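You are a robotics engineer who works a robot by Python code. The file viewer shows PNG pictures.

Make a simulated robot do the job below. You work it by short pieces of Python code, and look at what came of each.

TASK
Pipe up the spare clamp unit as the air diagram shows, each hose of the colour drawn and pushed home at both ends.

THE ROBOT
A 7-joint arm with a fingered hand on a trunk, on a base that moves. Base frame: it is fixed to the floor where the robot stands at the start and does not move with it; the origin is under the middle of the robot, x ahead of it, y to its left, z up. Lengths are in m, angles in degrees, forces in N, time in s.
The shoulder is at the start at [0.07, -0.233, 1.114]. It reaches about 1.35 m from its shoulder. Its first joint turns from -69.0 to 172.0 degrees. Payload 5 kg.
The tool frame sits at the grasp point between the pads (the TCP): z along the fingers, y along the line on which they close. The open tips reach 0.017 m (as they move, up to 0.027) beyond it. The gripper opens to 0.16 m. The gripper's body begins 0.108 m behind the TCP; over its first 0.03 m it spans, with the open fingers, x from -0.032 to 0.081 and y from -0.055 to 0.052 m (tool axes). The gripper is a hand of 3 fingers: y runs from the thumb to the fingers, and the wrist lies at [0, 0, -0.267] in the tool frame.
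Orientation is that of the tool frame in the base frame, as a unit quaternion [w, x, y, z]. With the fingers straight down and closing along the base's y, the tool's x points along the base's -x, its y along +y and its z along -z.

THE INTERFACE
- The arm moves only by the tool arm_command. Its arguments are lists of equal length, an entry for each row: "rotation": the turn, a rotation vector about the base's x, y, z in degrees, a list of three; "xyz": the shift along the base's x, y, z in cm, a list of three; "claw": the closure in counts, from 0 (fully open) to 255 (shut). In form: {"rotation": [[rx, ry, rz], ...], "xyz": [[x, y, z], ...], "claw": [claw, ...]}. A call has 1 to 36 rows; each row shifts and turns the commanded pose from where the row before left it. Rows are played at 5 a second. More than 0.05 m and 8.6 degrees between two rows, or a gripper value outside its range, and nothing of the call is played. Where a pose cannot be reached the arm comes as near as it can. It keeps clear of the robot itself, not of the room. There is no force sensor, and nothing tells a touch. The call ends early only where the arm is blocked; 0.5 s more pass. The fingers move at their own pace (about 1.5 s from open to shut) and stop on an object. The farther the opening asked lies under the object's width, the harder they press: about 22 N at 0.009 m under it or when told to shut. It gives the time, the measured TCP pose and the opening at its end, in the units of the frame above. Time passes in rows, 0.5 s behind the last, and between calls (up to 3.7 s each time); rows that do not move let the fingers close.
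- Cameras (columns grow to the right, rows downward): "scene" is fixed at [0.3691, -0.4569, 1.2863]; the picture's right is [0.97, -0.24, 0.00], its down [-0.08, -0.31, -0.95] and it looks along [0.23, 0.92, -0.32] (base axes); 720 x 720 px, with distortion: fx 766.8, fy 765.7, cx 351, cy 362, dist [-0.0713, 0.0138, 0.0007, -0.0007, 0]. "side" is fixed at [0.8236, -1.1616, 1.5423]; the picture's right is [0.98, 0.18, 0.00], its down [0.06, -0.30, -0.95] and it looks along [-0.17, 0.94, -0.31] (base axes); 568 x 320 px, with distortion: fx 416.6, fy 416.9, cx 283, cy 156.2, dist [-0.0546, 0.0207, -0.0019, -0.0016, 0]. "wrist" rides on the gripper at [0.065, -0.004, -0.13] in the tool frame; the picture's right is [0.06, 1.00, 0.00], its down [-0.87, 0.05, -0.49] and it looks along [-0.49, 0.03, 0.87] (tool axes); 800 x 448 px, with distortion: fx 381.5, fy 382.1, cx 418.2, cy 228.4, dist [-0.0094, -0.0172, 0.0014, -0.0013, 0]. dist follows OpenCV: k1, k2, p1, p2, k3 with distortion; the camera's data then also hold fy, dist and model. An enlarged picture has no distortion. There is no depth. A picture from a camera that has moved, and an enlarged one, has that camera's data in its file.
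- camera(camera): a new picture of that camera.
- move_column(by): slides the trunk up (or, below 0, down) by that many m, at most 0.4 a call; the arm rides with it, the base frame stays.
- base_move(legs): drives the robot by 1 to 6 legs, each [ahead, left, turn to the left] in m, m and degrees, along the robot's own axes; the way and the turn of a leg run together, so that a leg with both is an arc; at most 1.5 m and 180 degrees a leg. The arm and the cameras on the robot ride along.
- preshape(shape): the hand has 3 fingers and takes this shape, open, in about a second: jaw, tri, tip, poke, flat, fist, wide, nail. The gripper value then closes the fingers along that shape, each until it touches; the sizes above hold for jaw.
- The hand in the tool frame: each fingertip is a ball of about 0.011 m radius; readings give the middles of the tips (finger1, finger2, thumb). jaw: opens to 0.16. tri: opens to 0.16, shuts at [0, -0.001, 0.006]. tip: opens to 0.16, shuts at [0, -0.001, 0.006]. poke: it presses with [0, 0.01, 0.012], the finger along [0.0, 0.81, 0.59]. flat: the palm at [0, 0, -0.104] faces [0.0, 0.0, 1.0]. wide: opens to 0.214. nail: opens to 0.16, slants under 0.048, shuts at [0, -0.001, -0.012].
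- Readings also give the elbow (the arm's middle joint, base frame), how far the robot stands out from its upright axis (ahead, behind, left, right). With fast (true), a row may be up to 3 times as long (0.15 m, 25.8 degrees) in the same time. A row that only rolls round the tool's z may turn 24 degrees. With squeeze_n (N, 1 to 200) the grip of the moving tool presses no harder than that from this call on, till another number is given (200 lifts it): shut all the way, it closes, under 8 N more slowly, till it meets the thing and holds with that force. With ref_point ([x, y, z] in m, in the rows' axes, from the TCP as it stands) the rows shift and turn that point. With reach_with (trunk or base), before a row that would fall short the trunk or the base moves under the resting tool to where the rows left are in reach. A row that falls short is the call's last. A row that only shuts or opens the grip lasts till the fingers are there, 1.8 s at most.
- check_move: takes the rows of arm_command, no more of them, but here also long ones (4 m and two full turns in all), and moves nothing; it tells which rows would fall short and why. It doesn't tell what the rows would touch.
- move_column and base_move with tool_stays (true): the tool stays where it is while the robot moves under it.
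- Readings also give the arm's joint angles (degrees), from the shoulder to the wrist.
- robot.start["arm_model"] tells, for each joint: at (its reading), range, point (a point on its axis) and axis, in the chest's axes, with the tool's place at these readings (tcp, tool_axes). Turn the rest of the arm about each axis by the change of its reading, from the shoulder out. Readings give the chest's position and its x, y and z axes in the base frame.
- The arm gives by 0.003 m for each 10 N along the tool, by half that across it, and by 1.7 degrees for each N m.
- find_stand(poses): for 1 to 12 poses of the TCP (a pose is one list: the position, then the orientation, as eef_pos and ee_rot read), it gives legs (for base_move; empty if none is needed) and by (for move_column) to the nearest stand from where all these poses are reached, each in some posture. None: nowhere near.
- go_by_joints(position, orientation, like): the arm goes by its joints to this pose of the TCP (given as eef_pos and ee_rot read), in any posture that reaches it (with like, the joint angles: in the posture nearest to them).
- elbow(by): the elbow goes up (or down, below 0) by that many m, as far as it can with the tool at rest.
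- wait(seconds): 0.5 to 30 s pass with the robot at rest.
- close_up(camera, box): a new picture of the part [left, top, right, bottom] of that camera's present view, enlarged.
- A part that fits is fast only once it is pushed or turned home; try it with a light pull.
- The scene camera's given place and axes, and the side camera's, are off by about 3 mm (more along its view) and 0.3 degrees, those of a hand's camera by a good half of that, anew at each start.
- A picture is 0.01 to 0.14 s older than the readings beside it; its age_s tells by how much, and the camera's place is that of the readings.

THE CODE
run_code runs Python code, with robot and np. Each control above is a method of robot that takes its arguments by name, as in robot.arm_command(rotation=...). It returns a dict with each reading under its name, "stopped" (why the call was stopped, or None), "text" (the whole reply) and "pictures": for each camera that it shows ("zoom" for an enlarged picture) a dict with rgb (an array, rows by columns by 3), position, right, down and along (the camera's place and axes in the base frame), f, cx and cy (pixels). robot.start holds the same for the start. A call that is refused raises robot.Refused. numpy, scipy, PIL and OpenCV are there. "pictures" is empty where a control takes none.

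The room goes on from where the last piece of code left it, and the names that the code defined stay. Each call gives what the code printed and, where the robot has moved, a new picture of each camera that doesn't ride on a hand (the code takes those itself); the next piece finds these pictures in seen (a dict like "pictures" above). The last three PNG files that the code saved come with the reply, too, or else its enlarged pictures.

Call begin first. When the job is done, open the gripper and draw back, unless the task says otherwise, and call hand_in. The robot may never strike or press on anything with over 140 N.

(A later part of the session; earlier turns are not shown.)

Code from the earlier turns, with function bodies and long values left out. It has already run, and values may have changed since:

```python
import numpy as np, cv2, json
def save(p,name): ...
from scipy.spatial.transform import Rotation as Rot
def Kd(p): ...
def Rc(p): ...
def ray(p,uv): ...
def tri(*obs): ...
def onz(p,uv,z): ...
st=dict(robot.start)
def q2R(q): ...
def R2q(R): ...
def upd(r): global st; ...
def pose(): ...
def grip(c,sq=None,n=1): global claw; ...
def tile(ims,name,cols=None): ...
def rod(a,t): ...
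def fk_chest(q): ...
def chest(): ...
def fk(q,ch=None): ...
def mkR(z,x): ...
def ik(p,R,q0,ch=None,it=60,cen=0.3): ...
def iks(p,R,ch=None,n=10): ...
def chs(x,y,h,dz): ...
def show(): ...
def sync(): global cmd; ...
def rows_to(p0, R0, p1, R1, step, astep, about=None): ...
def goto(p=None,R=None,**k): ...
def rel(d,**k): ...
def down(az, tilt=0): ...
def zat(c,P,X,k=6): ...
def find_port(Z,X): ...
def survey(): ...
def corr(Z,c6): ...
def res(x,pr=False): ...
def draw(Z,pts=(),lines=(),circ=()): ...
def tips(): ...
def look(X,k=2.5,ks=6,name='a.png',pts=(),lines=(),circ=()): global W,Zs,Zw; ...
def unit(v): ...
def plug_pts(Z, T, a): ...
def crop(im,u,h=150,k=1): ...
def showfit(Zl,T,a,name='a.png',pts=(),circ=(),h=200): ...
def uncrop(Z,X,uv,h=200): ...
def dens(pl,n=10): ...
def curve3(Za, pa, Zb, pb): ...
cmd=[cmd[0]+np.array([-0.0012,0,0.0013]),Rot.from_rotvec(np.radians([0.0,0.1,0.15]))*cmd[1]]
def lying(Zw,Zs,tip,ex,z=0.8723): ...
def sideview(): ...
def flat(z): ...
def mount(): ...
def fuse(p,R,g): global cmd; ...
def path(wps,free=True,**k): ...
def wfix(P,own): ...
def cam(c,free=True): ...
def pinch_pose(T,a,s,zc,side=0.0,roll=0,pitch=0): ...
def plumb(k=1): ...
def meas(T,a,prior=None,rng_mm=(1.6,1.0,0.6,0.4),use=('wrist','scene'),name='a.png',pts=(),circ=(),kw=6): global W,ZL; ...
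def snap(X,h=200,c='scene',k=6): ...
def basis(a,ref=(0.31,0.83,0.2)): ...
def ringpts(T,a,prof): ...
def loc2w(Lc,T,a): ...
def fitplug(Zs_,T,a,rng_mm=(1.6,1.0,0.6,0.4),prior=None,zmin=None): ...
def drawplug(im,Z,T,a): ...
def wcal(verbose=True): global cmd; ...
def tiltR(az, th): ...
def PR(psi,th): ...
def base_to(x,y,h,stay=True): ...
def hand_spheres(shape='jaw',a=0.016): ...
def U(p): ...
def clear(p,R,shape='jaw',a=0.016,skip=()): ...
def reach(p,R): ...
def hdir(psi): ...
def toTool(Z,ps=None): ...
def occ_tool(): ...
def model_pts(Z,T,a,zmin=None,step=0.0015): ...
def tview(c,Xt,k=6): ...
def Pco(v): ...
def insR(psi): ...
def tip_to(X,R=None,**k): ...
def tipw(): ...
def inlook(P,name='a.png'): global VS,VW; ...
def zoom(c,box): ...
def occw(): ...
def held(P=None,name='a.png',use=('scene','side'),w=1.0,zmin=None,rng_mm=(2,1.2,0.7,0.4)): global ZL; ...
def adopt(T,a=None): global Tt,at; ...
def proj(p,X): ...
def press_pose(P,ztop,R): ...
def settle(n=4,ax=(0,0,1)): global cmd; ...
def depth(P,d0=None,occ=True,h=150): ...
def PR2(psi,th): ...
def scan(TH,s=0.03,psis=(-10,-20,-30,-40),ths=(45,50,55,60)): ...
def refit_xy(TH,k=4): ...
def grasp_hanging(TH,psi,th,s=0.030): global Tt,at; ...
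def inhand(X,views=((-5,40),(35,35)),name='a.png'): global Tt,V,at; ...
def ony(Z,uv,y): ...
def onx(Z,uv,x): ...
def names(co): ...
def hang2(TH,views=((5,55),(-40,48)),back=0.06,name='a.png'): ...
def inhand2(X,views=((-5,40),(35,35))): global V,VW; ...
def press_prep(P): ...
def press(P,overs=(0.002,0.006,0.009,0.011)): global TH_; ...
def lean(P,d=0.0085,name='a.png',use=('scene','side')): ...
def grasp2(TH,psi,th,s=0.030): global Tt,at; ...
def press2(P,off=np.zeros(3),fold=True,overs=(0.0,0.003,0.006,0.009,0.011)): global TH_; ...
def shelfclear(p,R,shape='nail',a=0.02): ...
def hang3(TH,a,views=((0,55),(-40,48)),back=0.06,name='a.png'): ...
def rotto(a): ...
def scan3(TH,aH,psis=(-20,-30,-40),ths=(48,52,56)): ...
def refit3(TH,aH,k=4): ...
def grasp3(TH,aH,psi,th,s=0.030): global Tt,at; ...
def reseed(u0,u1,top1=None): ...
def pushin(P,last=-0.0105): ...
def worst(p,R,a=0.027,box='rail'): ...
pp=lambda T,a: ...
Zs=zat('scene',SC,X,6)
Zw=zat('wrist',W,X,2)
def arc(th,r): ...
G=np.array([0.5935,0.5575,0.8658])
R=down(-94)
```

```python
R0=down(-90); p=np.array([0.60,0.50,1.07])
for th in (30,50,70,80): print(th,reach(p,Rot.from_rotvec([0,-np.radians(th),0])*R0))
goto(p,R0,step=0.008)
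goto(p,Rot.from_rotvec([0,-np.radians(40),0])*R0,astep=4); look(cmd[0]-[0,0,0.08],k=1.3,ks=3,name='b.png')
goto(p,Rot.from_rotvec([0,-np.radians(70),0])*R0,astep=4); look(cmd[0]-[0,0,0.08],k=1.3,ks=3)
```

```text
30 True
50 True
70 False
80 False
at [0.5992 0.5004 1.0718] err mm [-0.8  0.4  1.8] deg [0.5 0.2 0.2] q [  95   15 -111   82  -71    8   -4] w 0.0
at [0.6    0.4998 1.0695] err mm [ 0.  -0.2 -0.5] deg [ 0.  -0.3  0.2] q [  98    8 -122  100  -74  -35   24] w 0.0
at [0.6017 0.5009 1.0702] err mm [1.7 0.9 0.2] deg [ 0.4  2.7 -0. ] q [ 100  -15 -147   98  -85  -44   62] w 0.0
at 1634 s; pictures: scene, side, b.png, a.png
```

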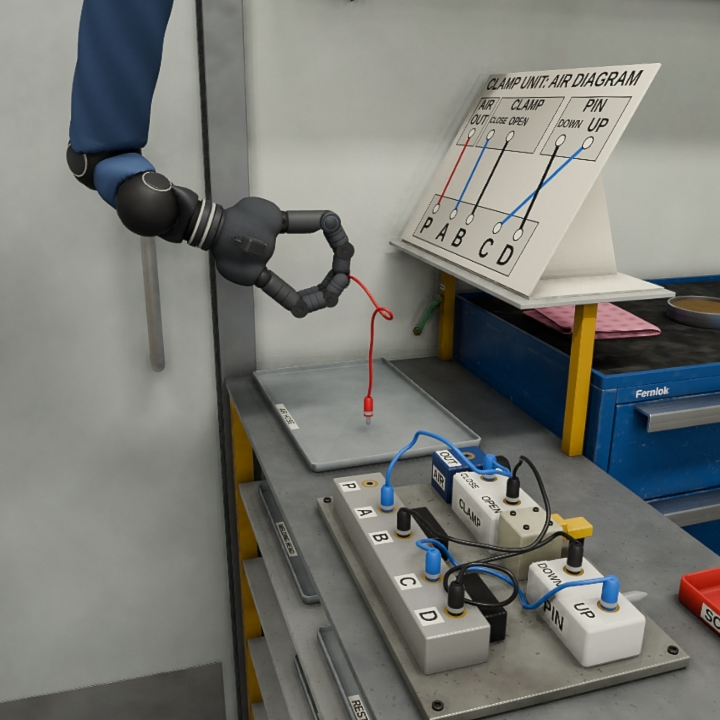

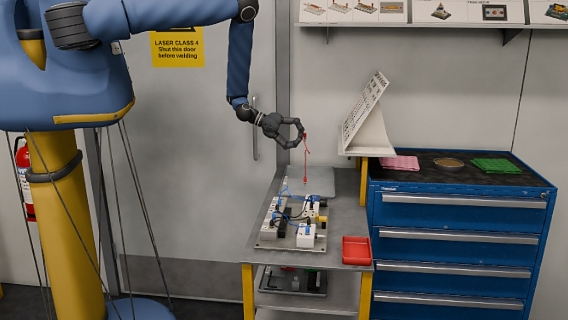

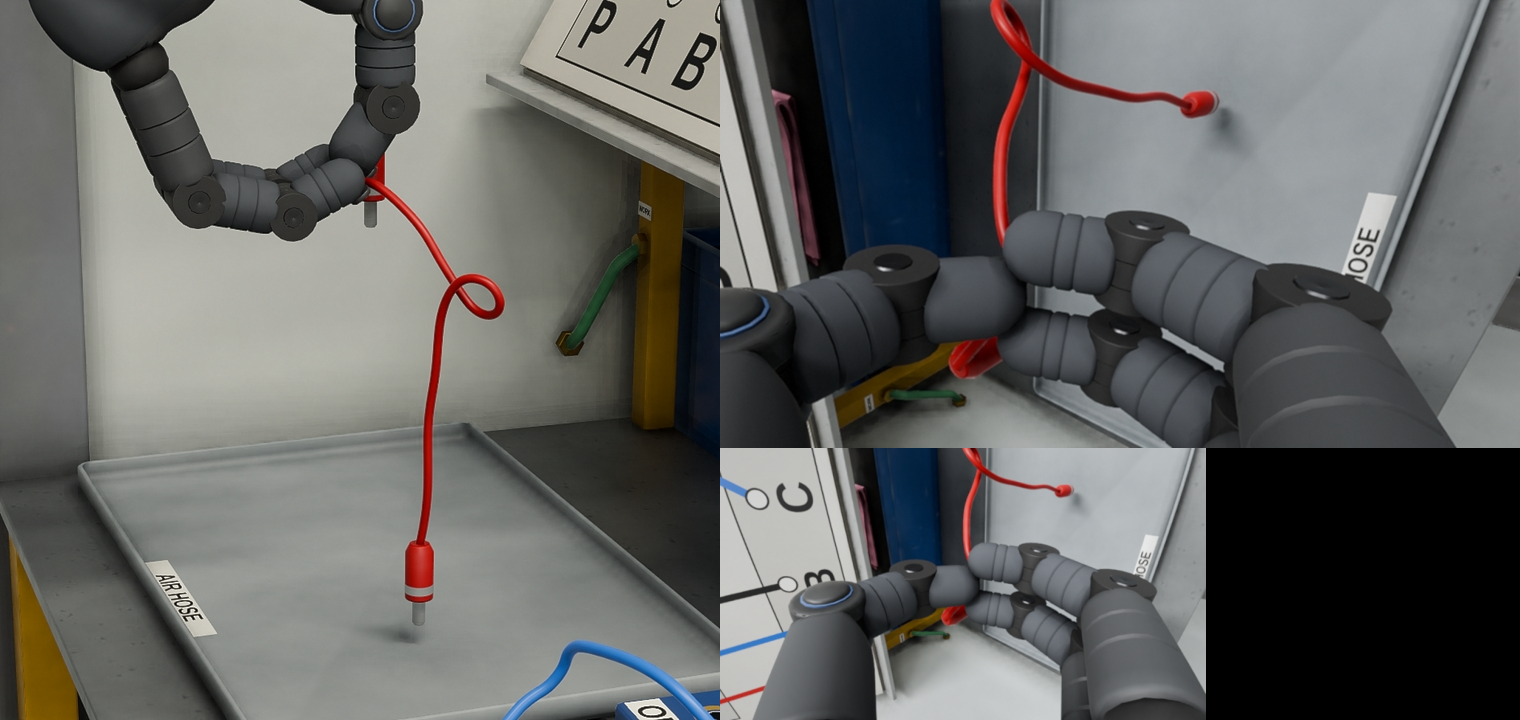

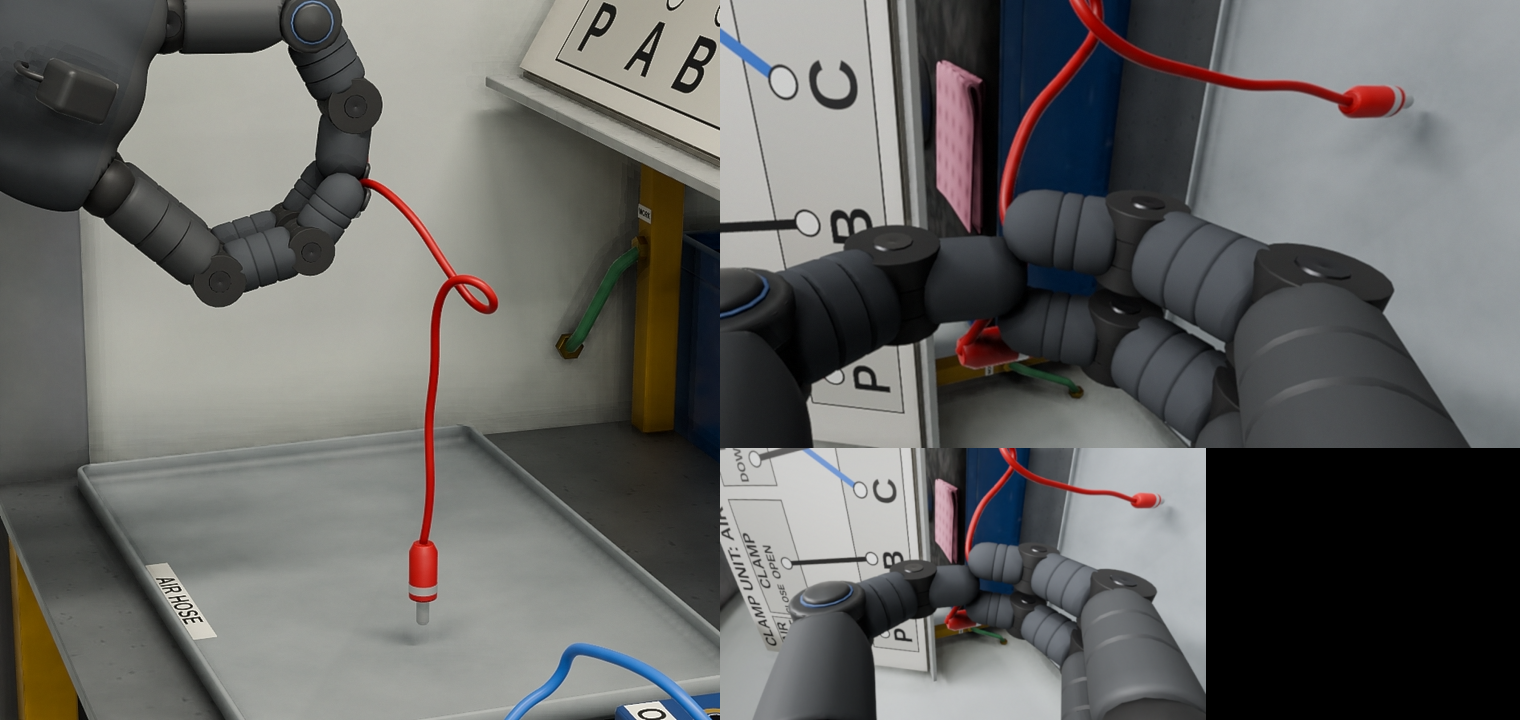

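```python
goto([0.60,0.50,1.075],down(-90),astep=4); goto([0.635,0.56,1.075],step=0.008)
goto([0.635,0.565,1.0],step=0.008); look(cmd[0]-[0,0.03,0.08],k=1.0,ks=3.5,name='b.png')
goto([0.635,0.565,0.92],step=0.008); look(cmd[0]-[0,0.03,0.03],k=1.0,ks=4)
```

```text
at [0.6002 0.5011 1.0762] err mm [0.2 1.1 1.2] deg [-0.1  1.5  0.2] q [ 101   13 -120   82  -64   16   -1] w 0.0
at [0.6365 0.5613 1.0751] err mm [1.5 1.3 0.1] deg [-0.1  0.8 -0.1] q [  99    6 -121   69  -65   20   -6] w 0.0
at [0.6339 0.5661 1.0009] err mm [-1.1  1.1  0.9] deg [-0.   0.5 -0. ] q [  93    4 -123   64  -62   18   -7] w 0.0
at [0.635  0.5667 0.9188] err mm [ 0.   1.7 -1.2] deg [0.1 0.3 0.1] q [  87    2 -124   58  -59   16   -9] w 0.0
at 1648 s; pictures: scene, side, b.png, a.png
```

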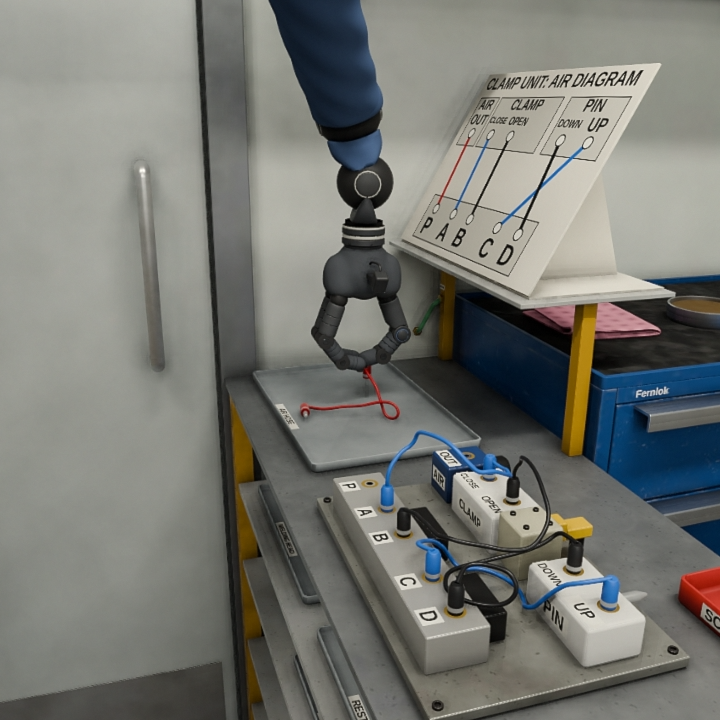

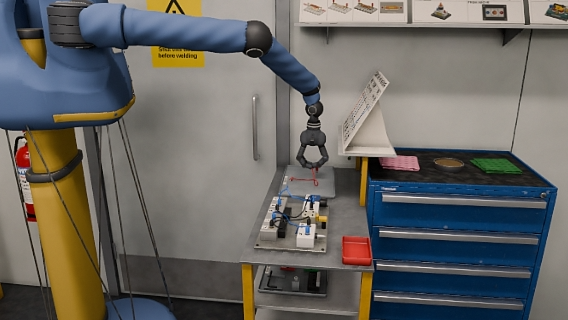

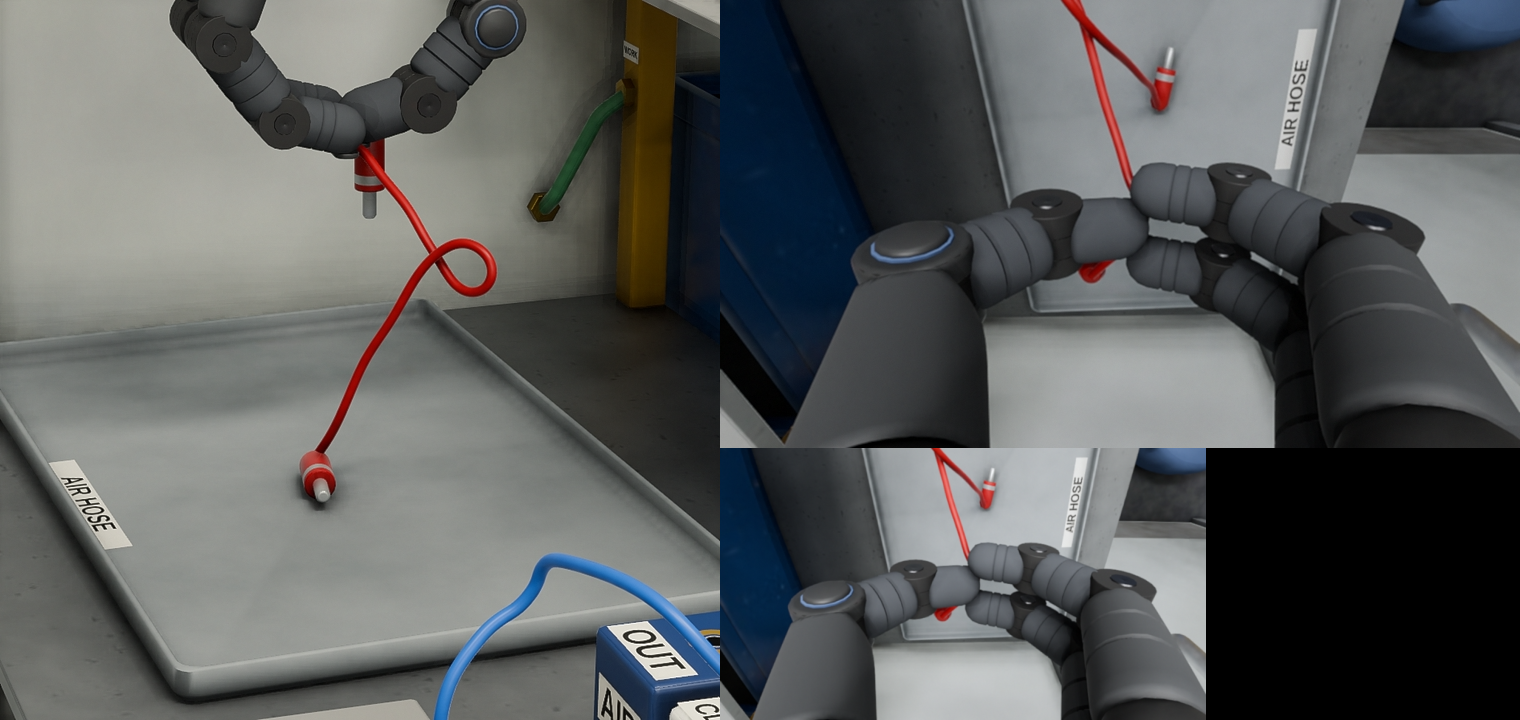

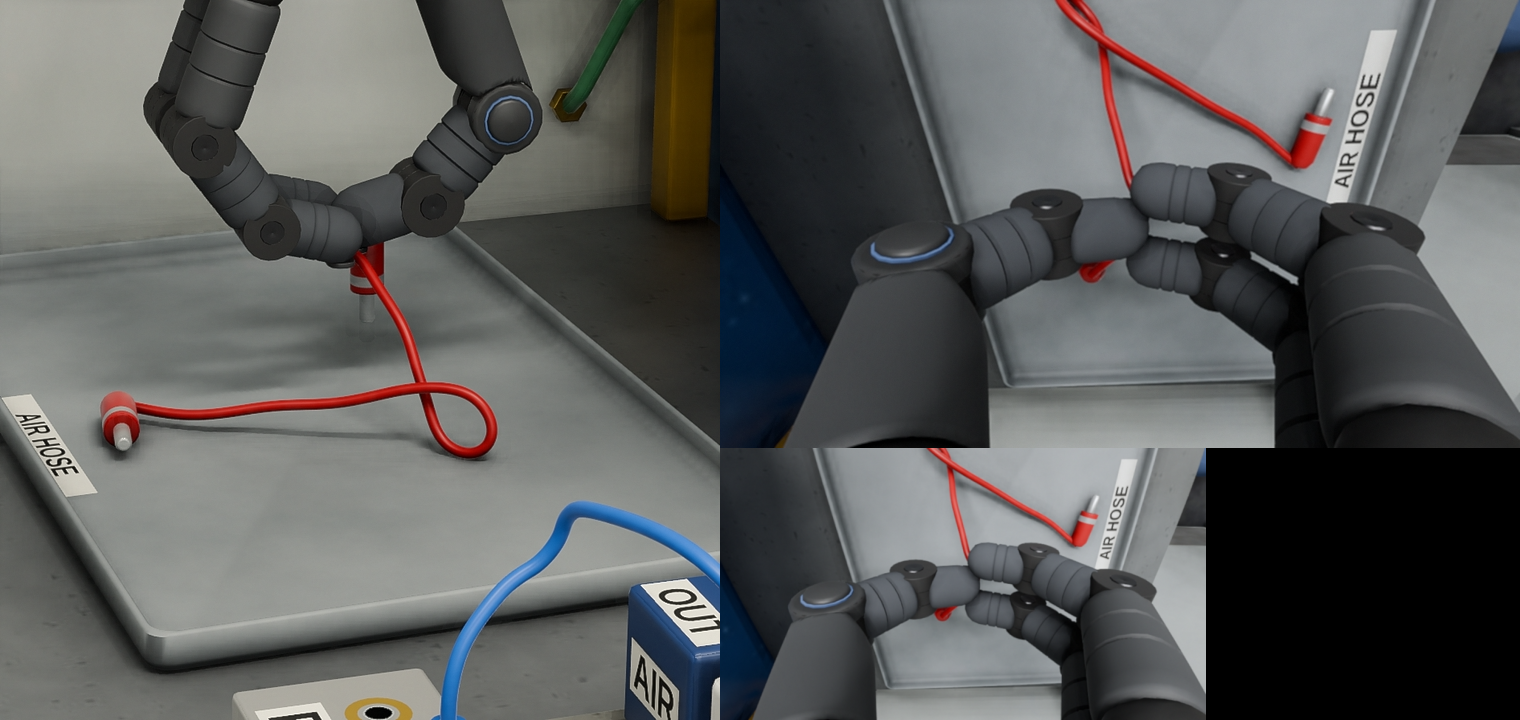

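```python
goto([0.64,0.563,0.895],step=0.005); goto([0.645,0.562,0.872],step=0.004)
for c in (245,235,222): grip(c)
rel([0,0,0.03],step=0.005); goto([0.66,0.53,0.97],step=0.012)
goto([0.66,0.49,0.98],down(-50),step=0.012,astep=6); settle(2); print(shelfclear(cmd[0],cmd[1]))
look(np.array([0.63,0.52,0.875]),k=1.0,ks=5)
```

```text
at [0.64   0.5635 0.8956] err mm [0.  0.5 0.6] deg [-0.   0.1  0.1] q [  86    1 -125   56  -58   16  -10] w 0.0
at [0.6442 0.5619 0.8712] err mm [-0.8 -0.1 -0.8] deg [0.1 0.1 0.1] q [  84    0 -126   52  -57   16  -12] w 0.0
at [0.645  0.5621 0.9025] err mm [0.3 0.1 0.8] deg [ 0.1 -0.   0. ] q [  86    1 -124   56  -58   16  -11] w 0.0198
at [0.6605 0.5291 0.9708] err mm [ 0.5 -0.9  0.8] deg [-0.1 -0.   0. ] q [  91    6 -122   63  -61   16  -10] w 0.0198
at [0.6601 0.4901 0.9792] err mm [ 0.1  0.1 -0.8] deg [-0.   0.  -0.1] q [  95   10 -127   71  -57   16  -46] w 0.0198
settle [-0.2  0.1 -0. ] sd [0.1 0.1 0.6]
(27.4, 193.6)
at 1660 s; pictures: scene, side, a.png
```

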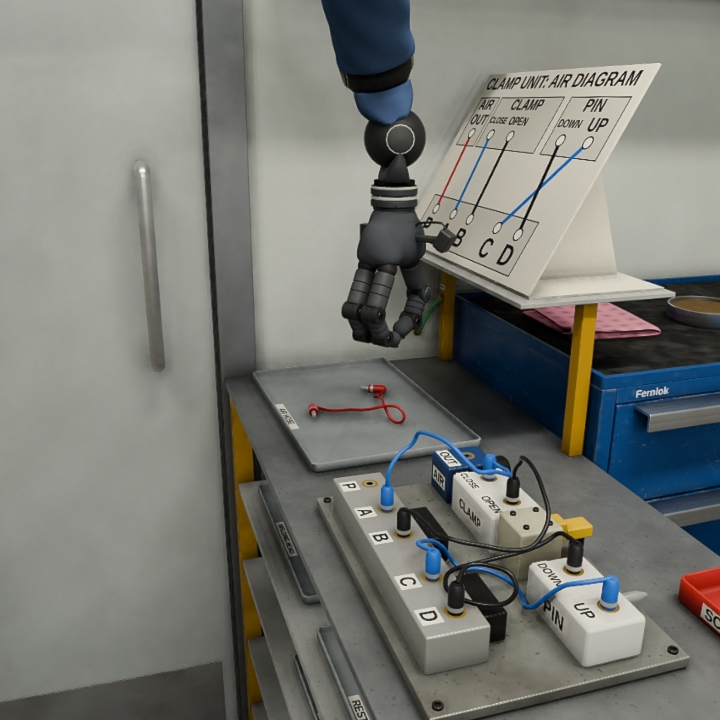

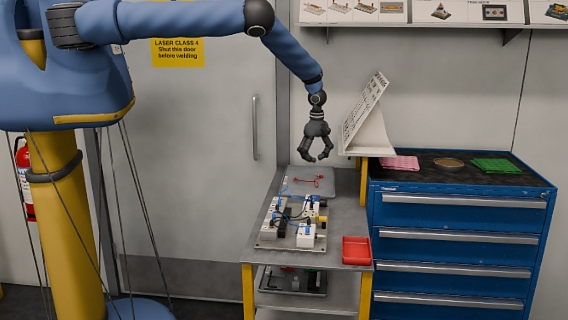

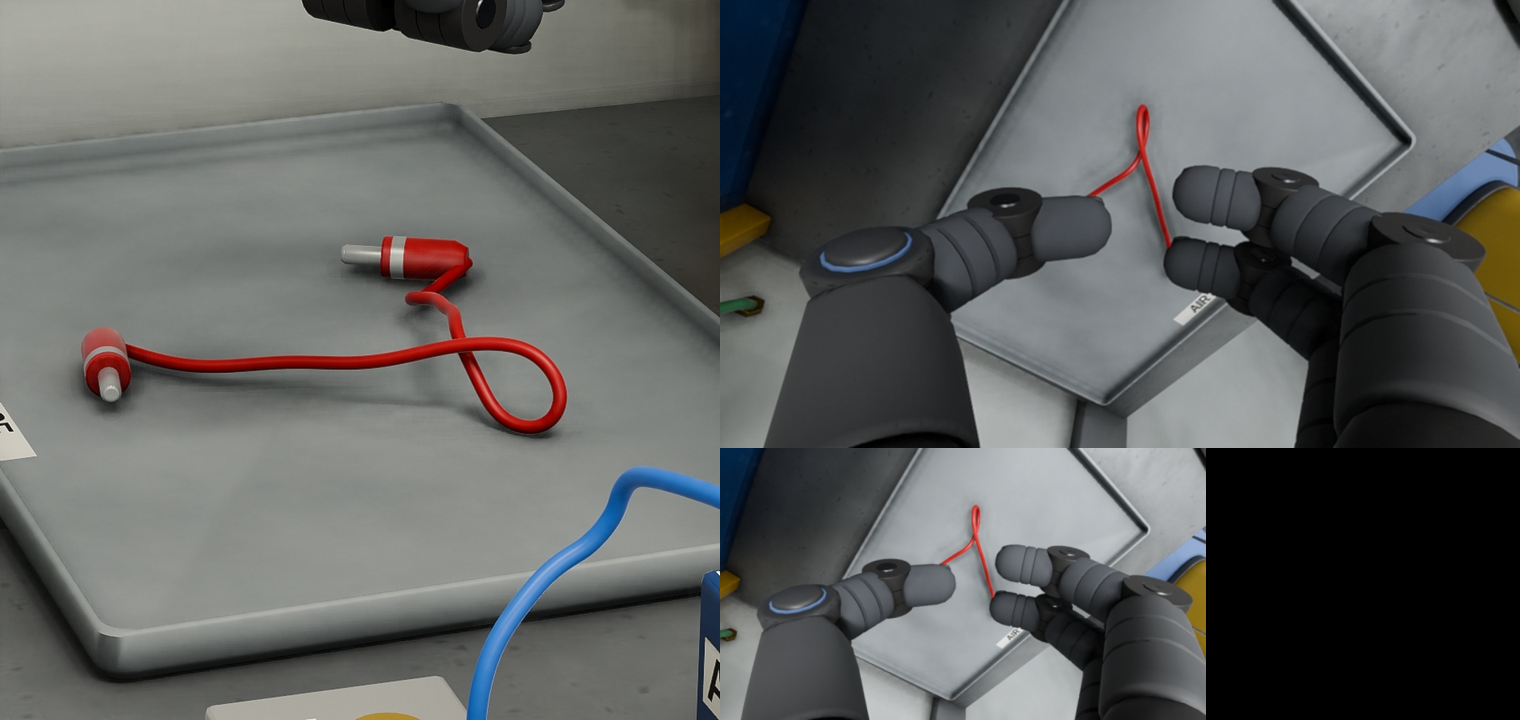

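```python
goto([0.555,0.535,0.96],down(-20),step=0.012,astep=6); settle(2)
look(np.array([0.61,0.52,0.875]),k=1.3,ks=6)
```

```text
at [0.557  0.5344 0.961 ] err mm [ 2.  -0.6  1. ] deg [ 0.1 -0.  -0.1] q [  96    7 -127   81  -55   10  -64] w 0.0198
settle [ 0.3 -0.9 -0.3] sd [1.1 0.3 0.4]
at 1663 s; pictures: scene, side, a.png
```

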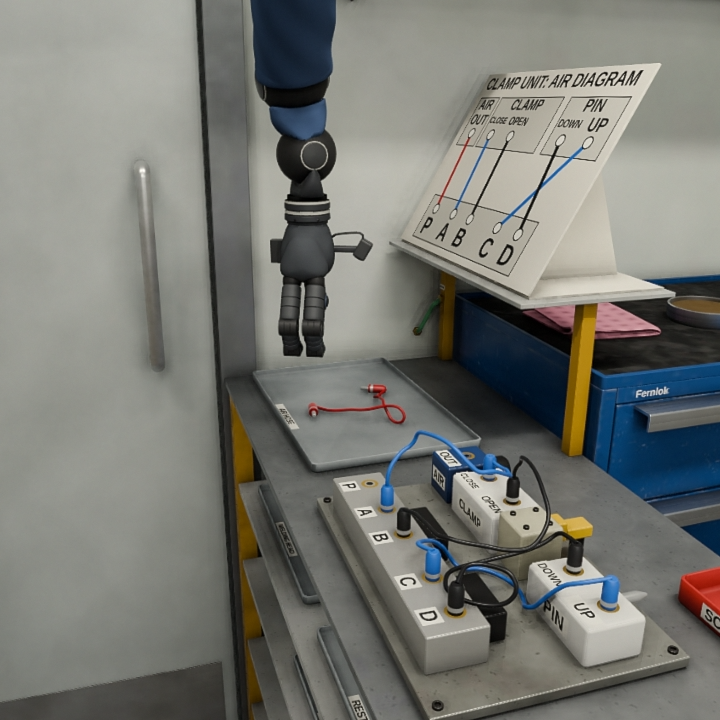

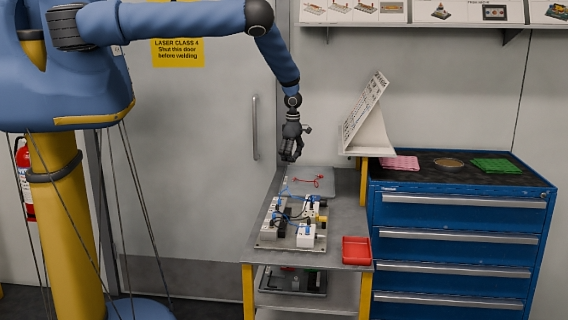

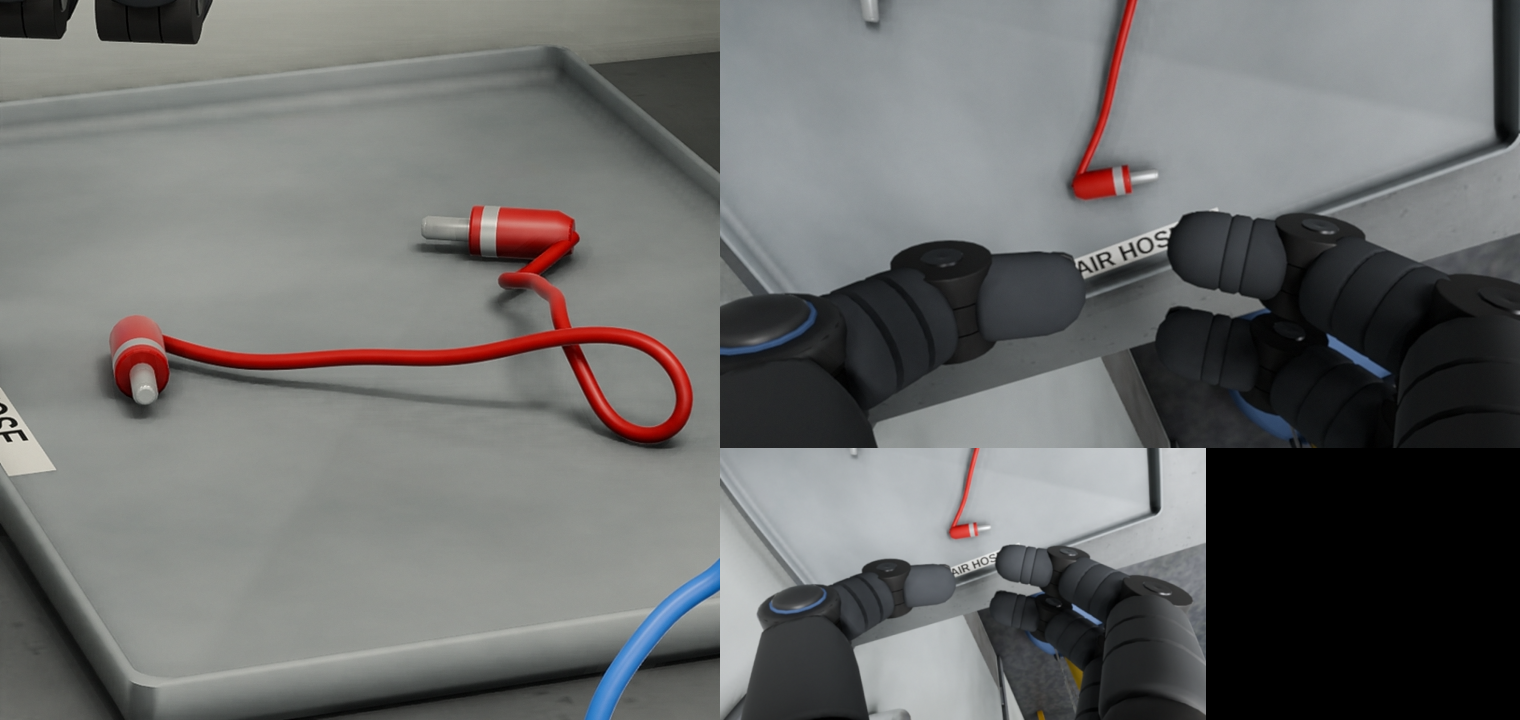

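```python
pw=[(1085,170),(1097,140),(1107,105),(1115,70),(1124,32),(1131,2)]
pw=[(u-720,v) for u,v in pw]
ps=[(167,343),(200,356),(250,362),(300,359),(350,356),(400,357),(440,357),(480,352),(520,343)]
C3=curve3(Zw,pw,Zs,ps); print(np.round(C3[::2],4))
```

```text
[[0.5686 0.5487 0.8718 0.2908]
 [0.5732 0.5444 0.8705 0.0288]
 [0.5785 0.5401 0.87   0.1889]
 [0.5836 0.5363 0.8703 0.0289]
 [0.5891 0.5326 0.8713 0.1581]
 [0.5942 0.5294 0.8725 0.013 ]
 [0.5993 0.5262 0.8737 0.1023]
 [0.6042 0.5233 0.8748 0.0883]
 [0.6091 0.5203 0.8757 0.0298]
 [0.6135 0.5175 0.8762 0.157 ]
 [0.6181 0.5147 0.8767 0.1243]
 [0.6224 0.5121 0.8772 0.0775]]
at 1663 s; pictures: none, as the robot has not moved
```

```python
G=np.array([0.611,0.519,0.8665]); R=down(-31)
grip(229)
goto(G+[0,0,0.04],R,step=0.012); goto(G+[0,0,0.02],R,step=0.006); settle(2)
goto(G,R,step=0.005,free=False)
look(G+[0,0,0.009],k=2,ks=6,pts=[G+[0,0,0.009]]); print(st['fingertips'])
```

```text
at [0.6105 0.5192 0.9063] err mm [-0.5  0.2 -0.2] deg [-0.1  0.   0.6] q [  89    7 -125   70  -56   10  -64] w 0.0166
at [0.6104 0.518  0.887 ] err mm [-0.6 -1.   0.5] deg [-0.1  0.1  0.1] q [  88    7 -125   69  -56   10  -64] w 0.0166
settle [-0.6 -0.5 -0. ] sd [0.3 0.3 0.5]
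at [0.6113 0.519  0.8657] err mm [ 0.3  0.  -0.8] deg [-0.1  0.1  0.1] q [  86    6 -126   66  -55   10  -65] w 0.0166
[[0.0155, 0.0186, -0.0111], [-0.0151, 0.0194, -0.0114], [-0.0003, -0.0203, -0.013]]
at 1669 s; pictures: scene, side, a.png
```

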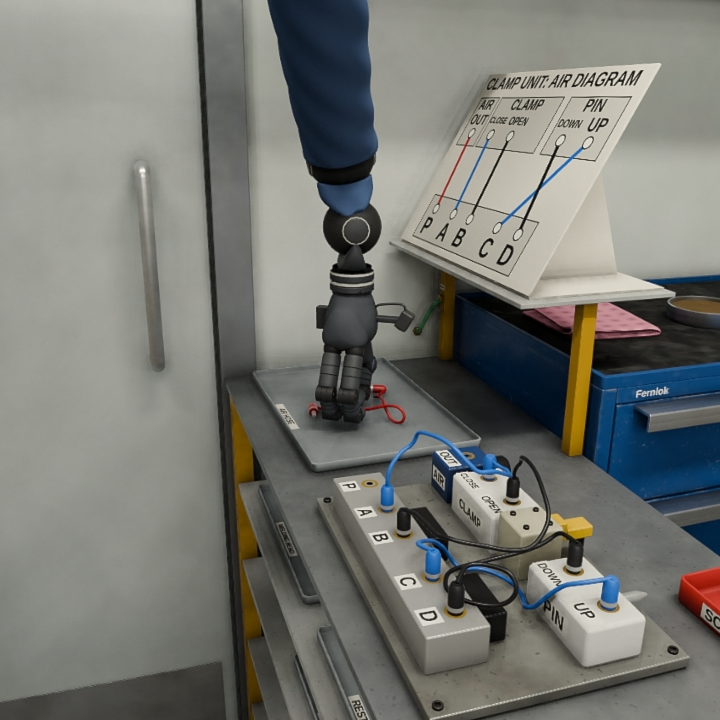

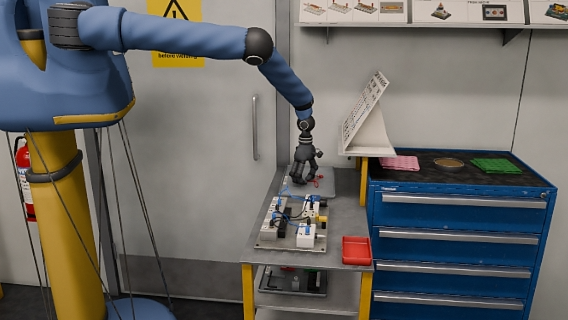

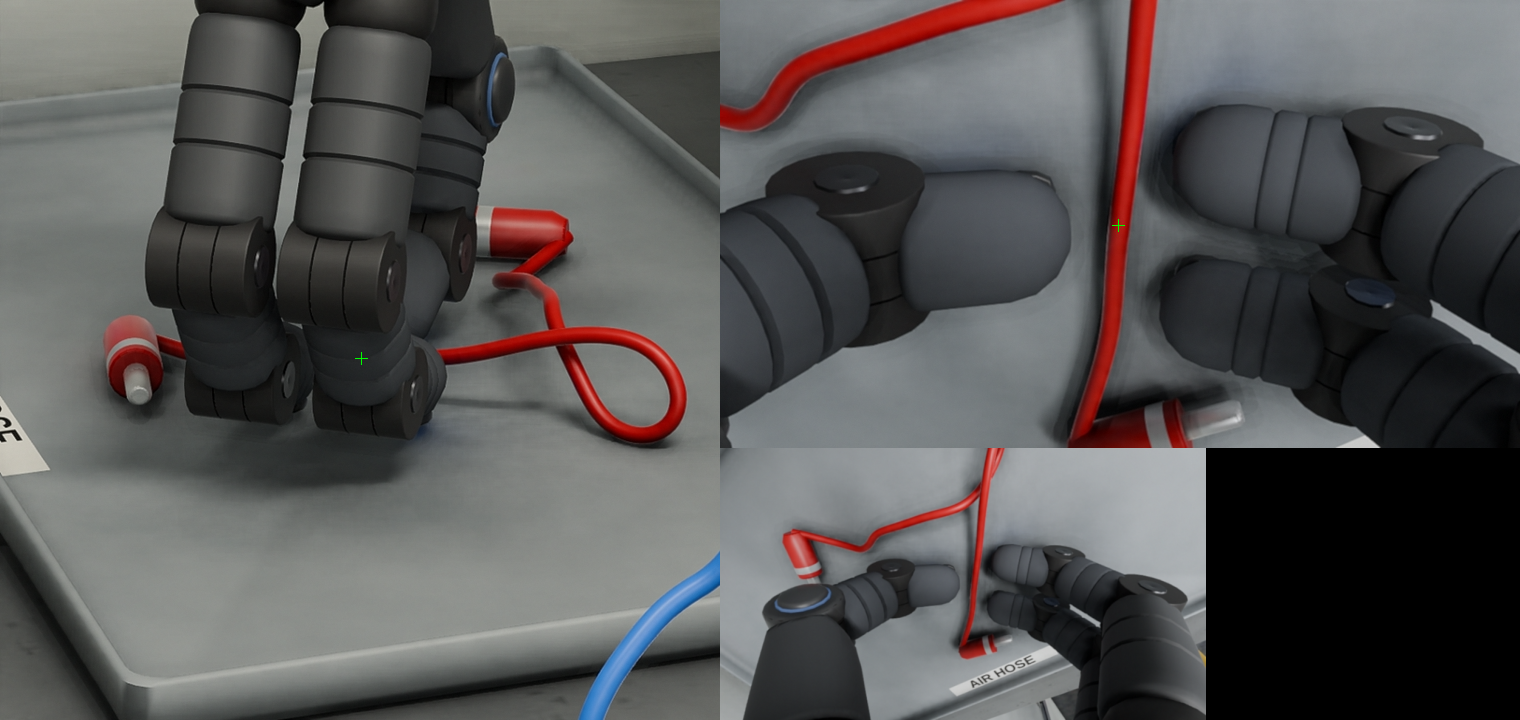

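```python
grip(255,sq=3,n=3); print(st['fingertips'])
goto(G+[0,0,0.04],R,step=0.005); look(np.array([0.63,0.52,0.89]),k=1.0,ks=5,name='b.png')
goto(G+[0.005,0,0.10],R,step=0.006); look(np.array([0.63,0.52,0.91]),k=1.0,ks=4)
```

```text
[[0.0156, 0.0069, -0.0107], [-0.0153, 0.0058, -0.011], [-0.0007, -0.0109, -0.0124]]
at [0.6109 0.521  0.9073] err mm [-0.1  2.   0.8] deg [-0.   0.   0.1] q [  89    7 -124   70  -57   10  -64] w 0.0
at [0.617  0.5181 0.9663] err mm [ 1.  -0.9 -0.2] deg [-0.1  0.1  0. ] q [  93    9 -123   73  -60   11  -63] w 0.0
at 1676 s; pictures: scene, side, b.png, a.png
```

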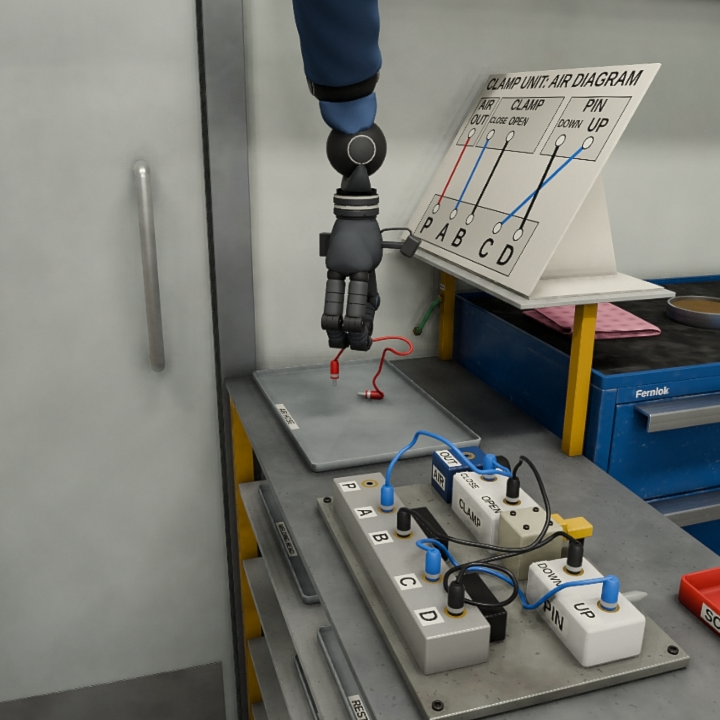

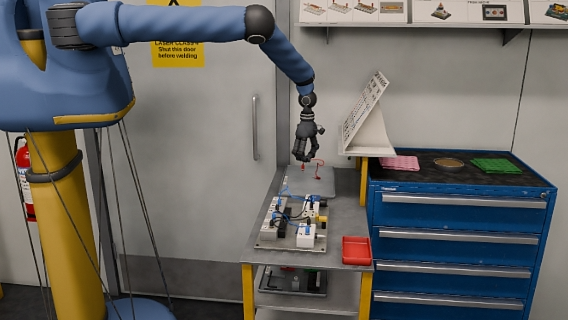

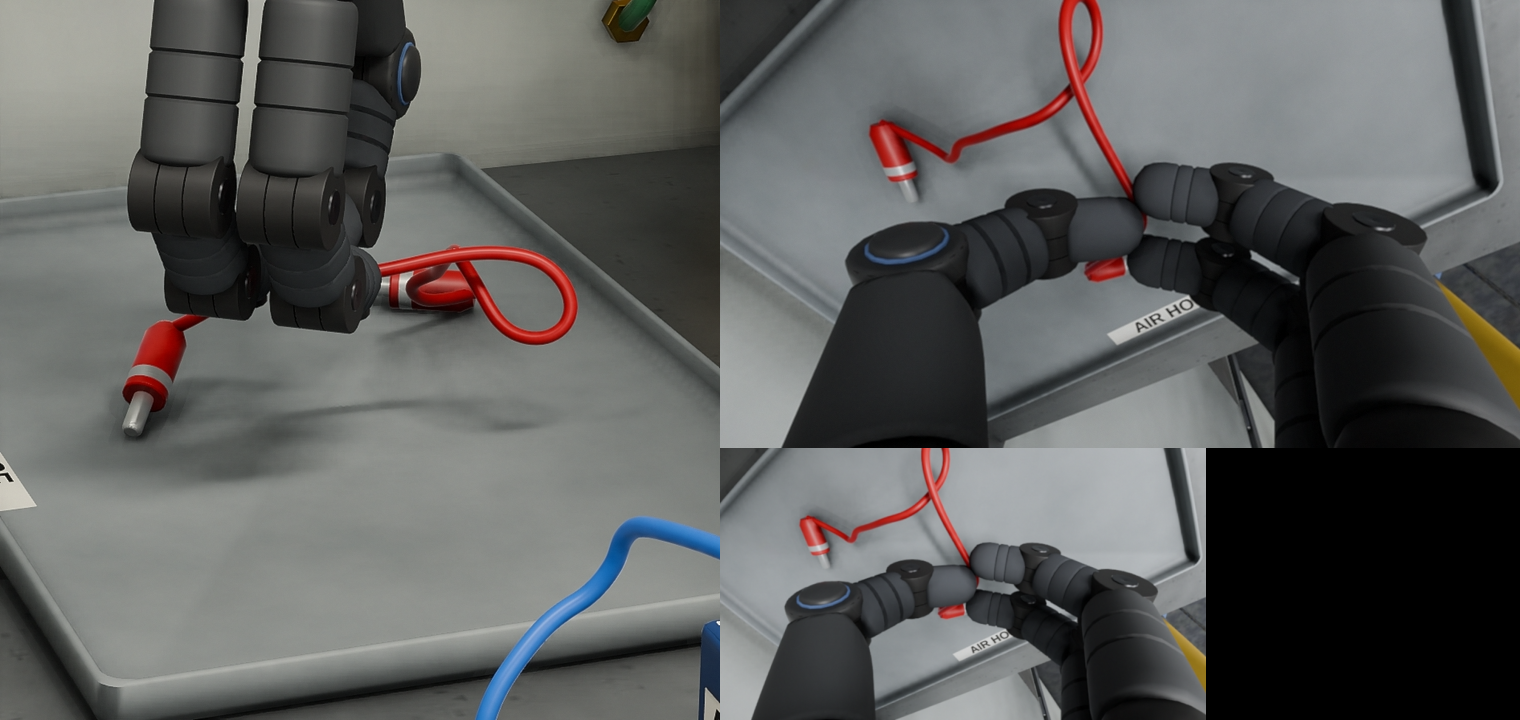

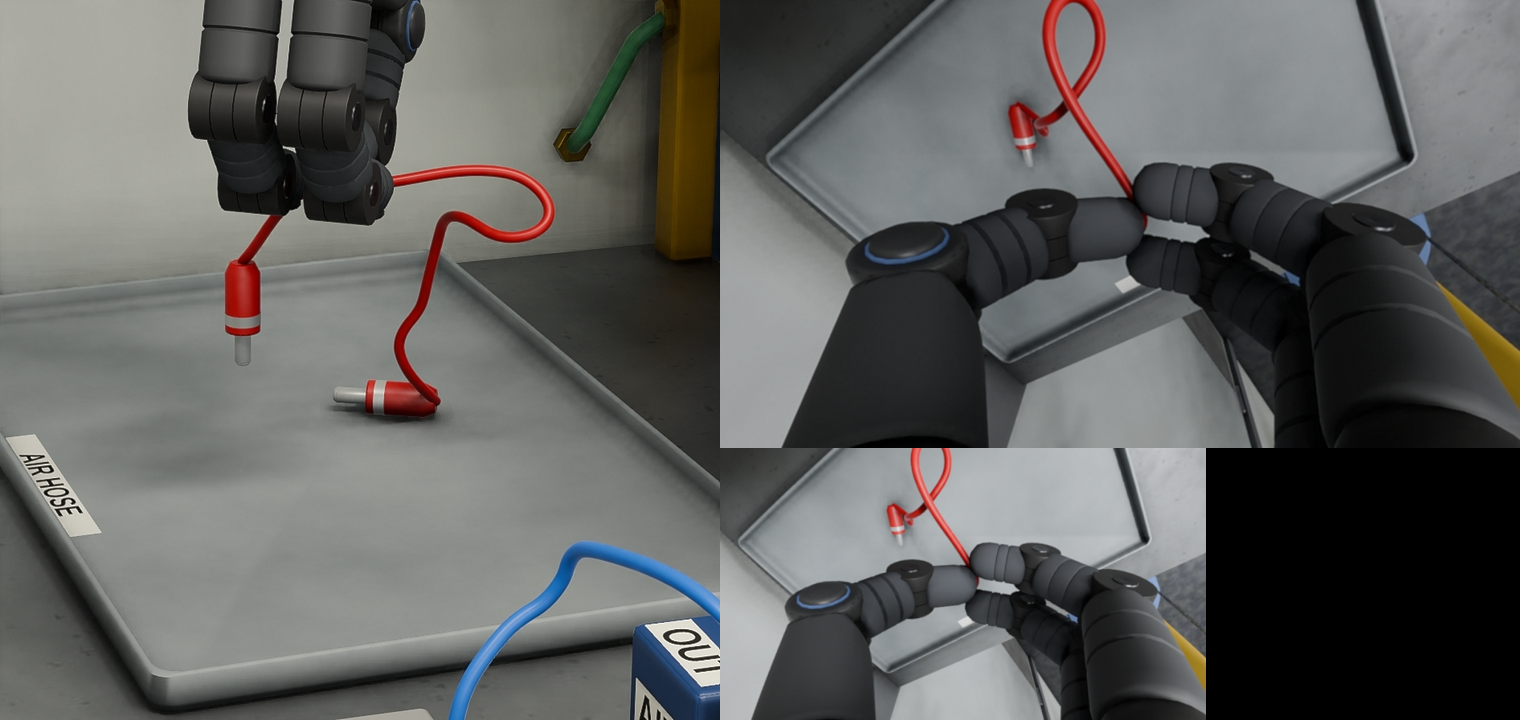

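```python
goto([0.61,0.51,1.02],R,step=0.008); look(np.array([0.63,0.52,0.94]),k=1.0,ks=3.3,name='b.png')
goto([0.60,0.48,1.075],R,step=0.008); look(np.array([0.62,0.49,0.98]),k=1.0,ks=3)
```

```text
at [0.6115 0.51   1.0201] err mm [1.5 0.  0.1] deg [-0.1  0.1  0. ] q [  96   11 -121   78  -62   12  -61] w 0.0
at [0.5999 0.479  1.0752] err mm [-0.1 -1.   0.2] deg [ 0.  -0.   0.1] q [ 101   15 -120   85  -64   12  -59] w 0.0
at 1683 s; pictures: scene, side, b.png, a.png
```

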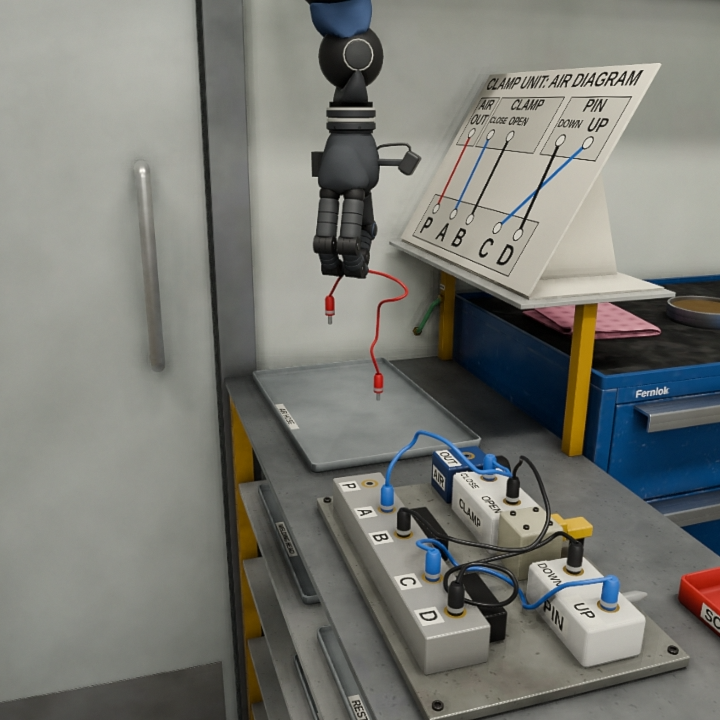

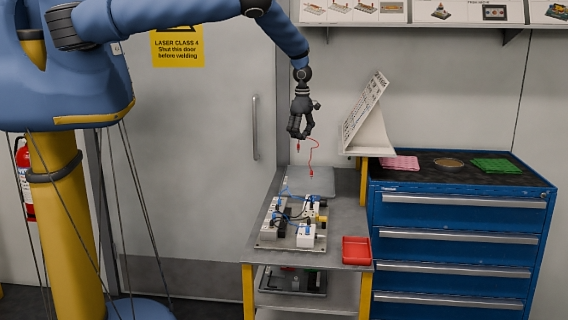

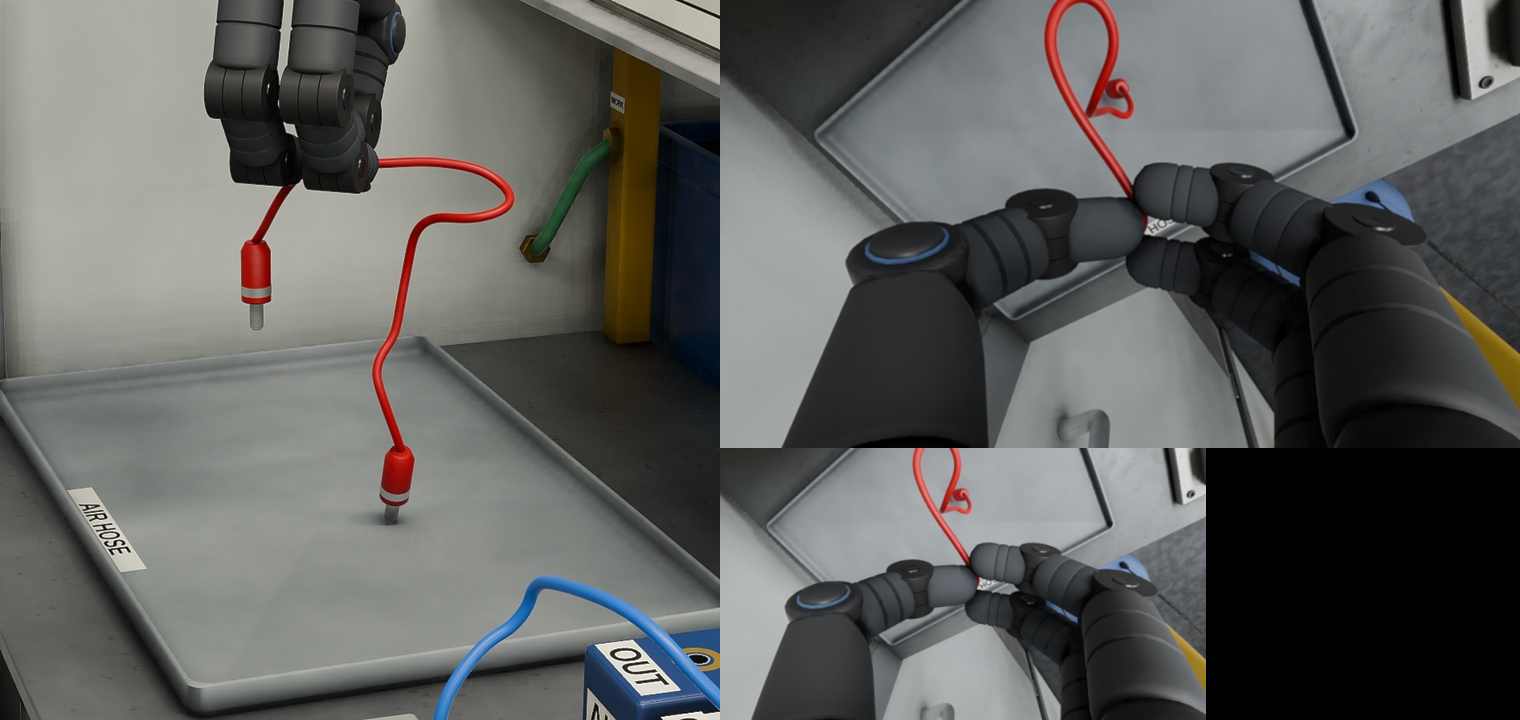

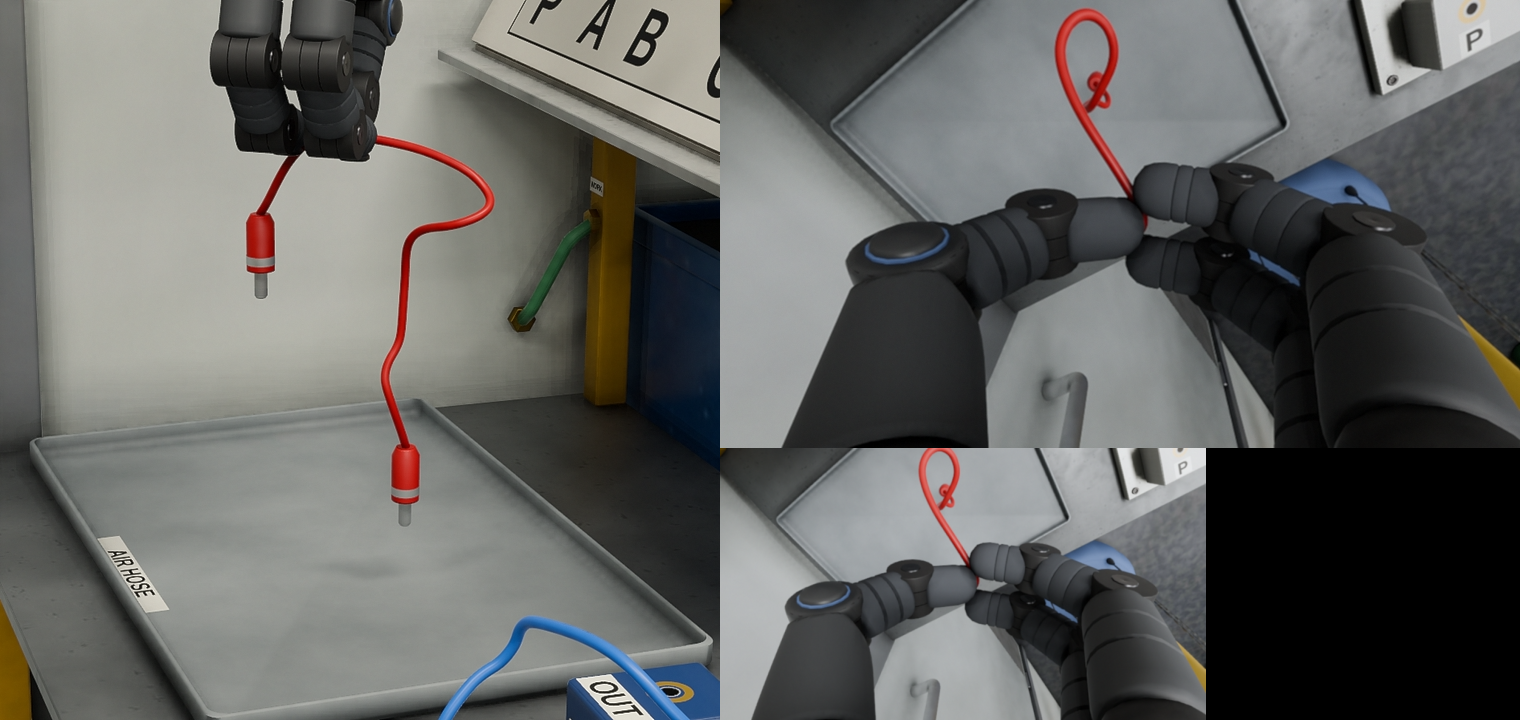

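```python
for p in ([0.41,0.24,1.06],[0.50,0.24,0.98],[0.57,0.24,0.92]): print(reach(np.array(p),down(-180)))
path([([0.52,0.42,1.08],down(-70)),([0.44,0.33,1.08],down(-125)),([0.44,0.24,1.06],down(-180))],step=0.012,astep=5); upd(robot.wait(seconds=1))
look(np.array([0.45,0.24,0.96]),k=1.0,ks=2.5)
```

```text
True
True
True
at [0.4404 0.2387 1.0613] err mm [ 0.4 -1.3  1.3] deg [-0.3  0.3 -0.1] q [  96   42 -113  122  -72   -5   98] w 0.0
at 1691 s; pictures: scene, side, a.png
```

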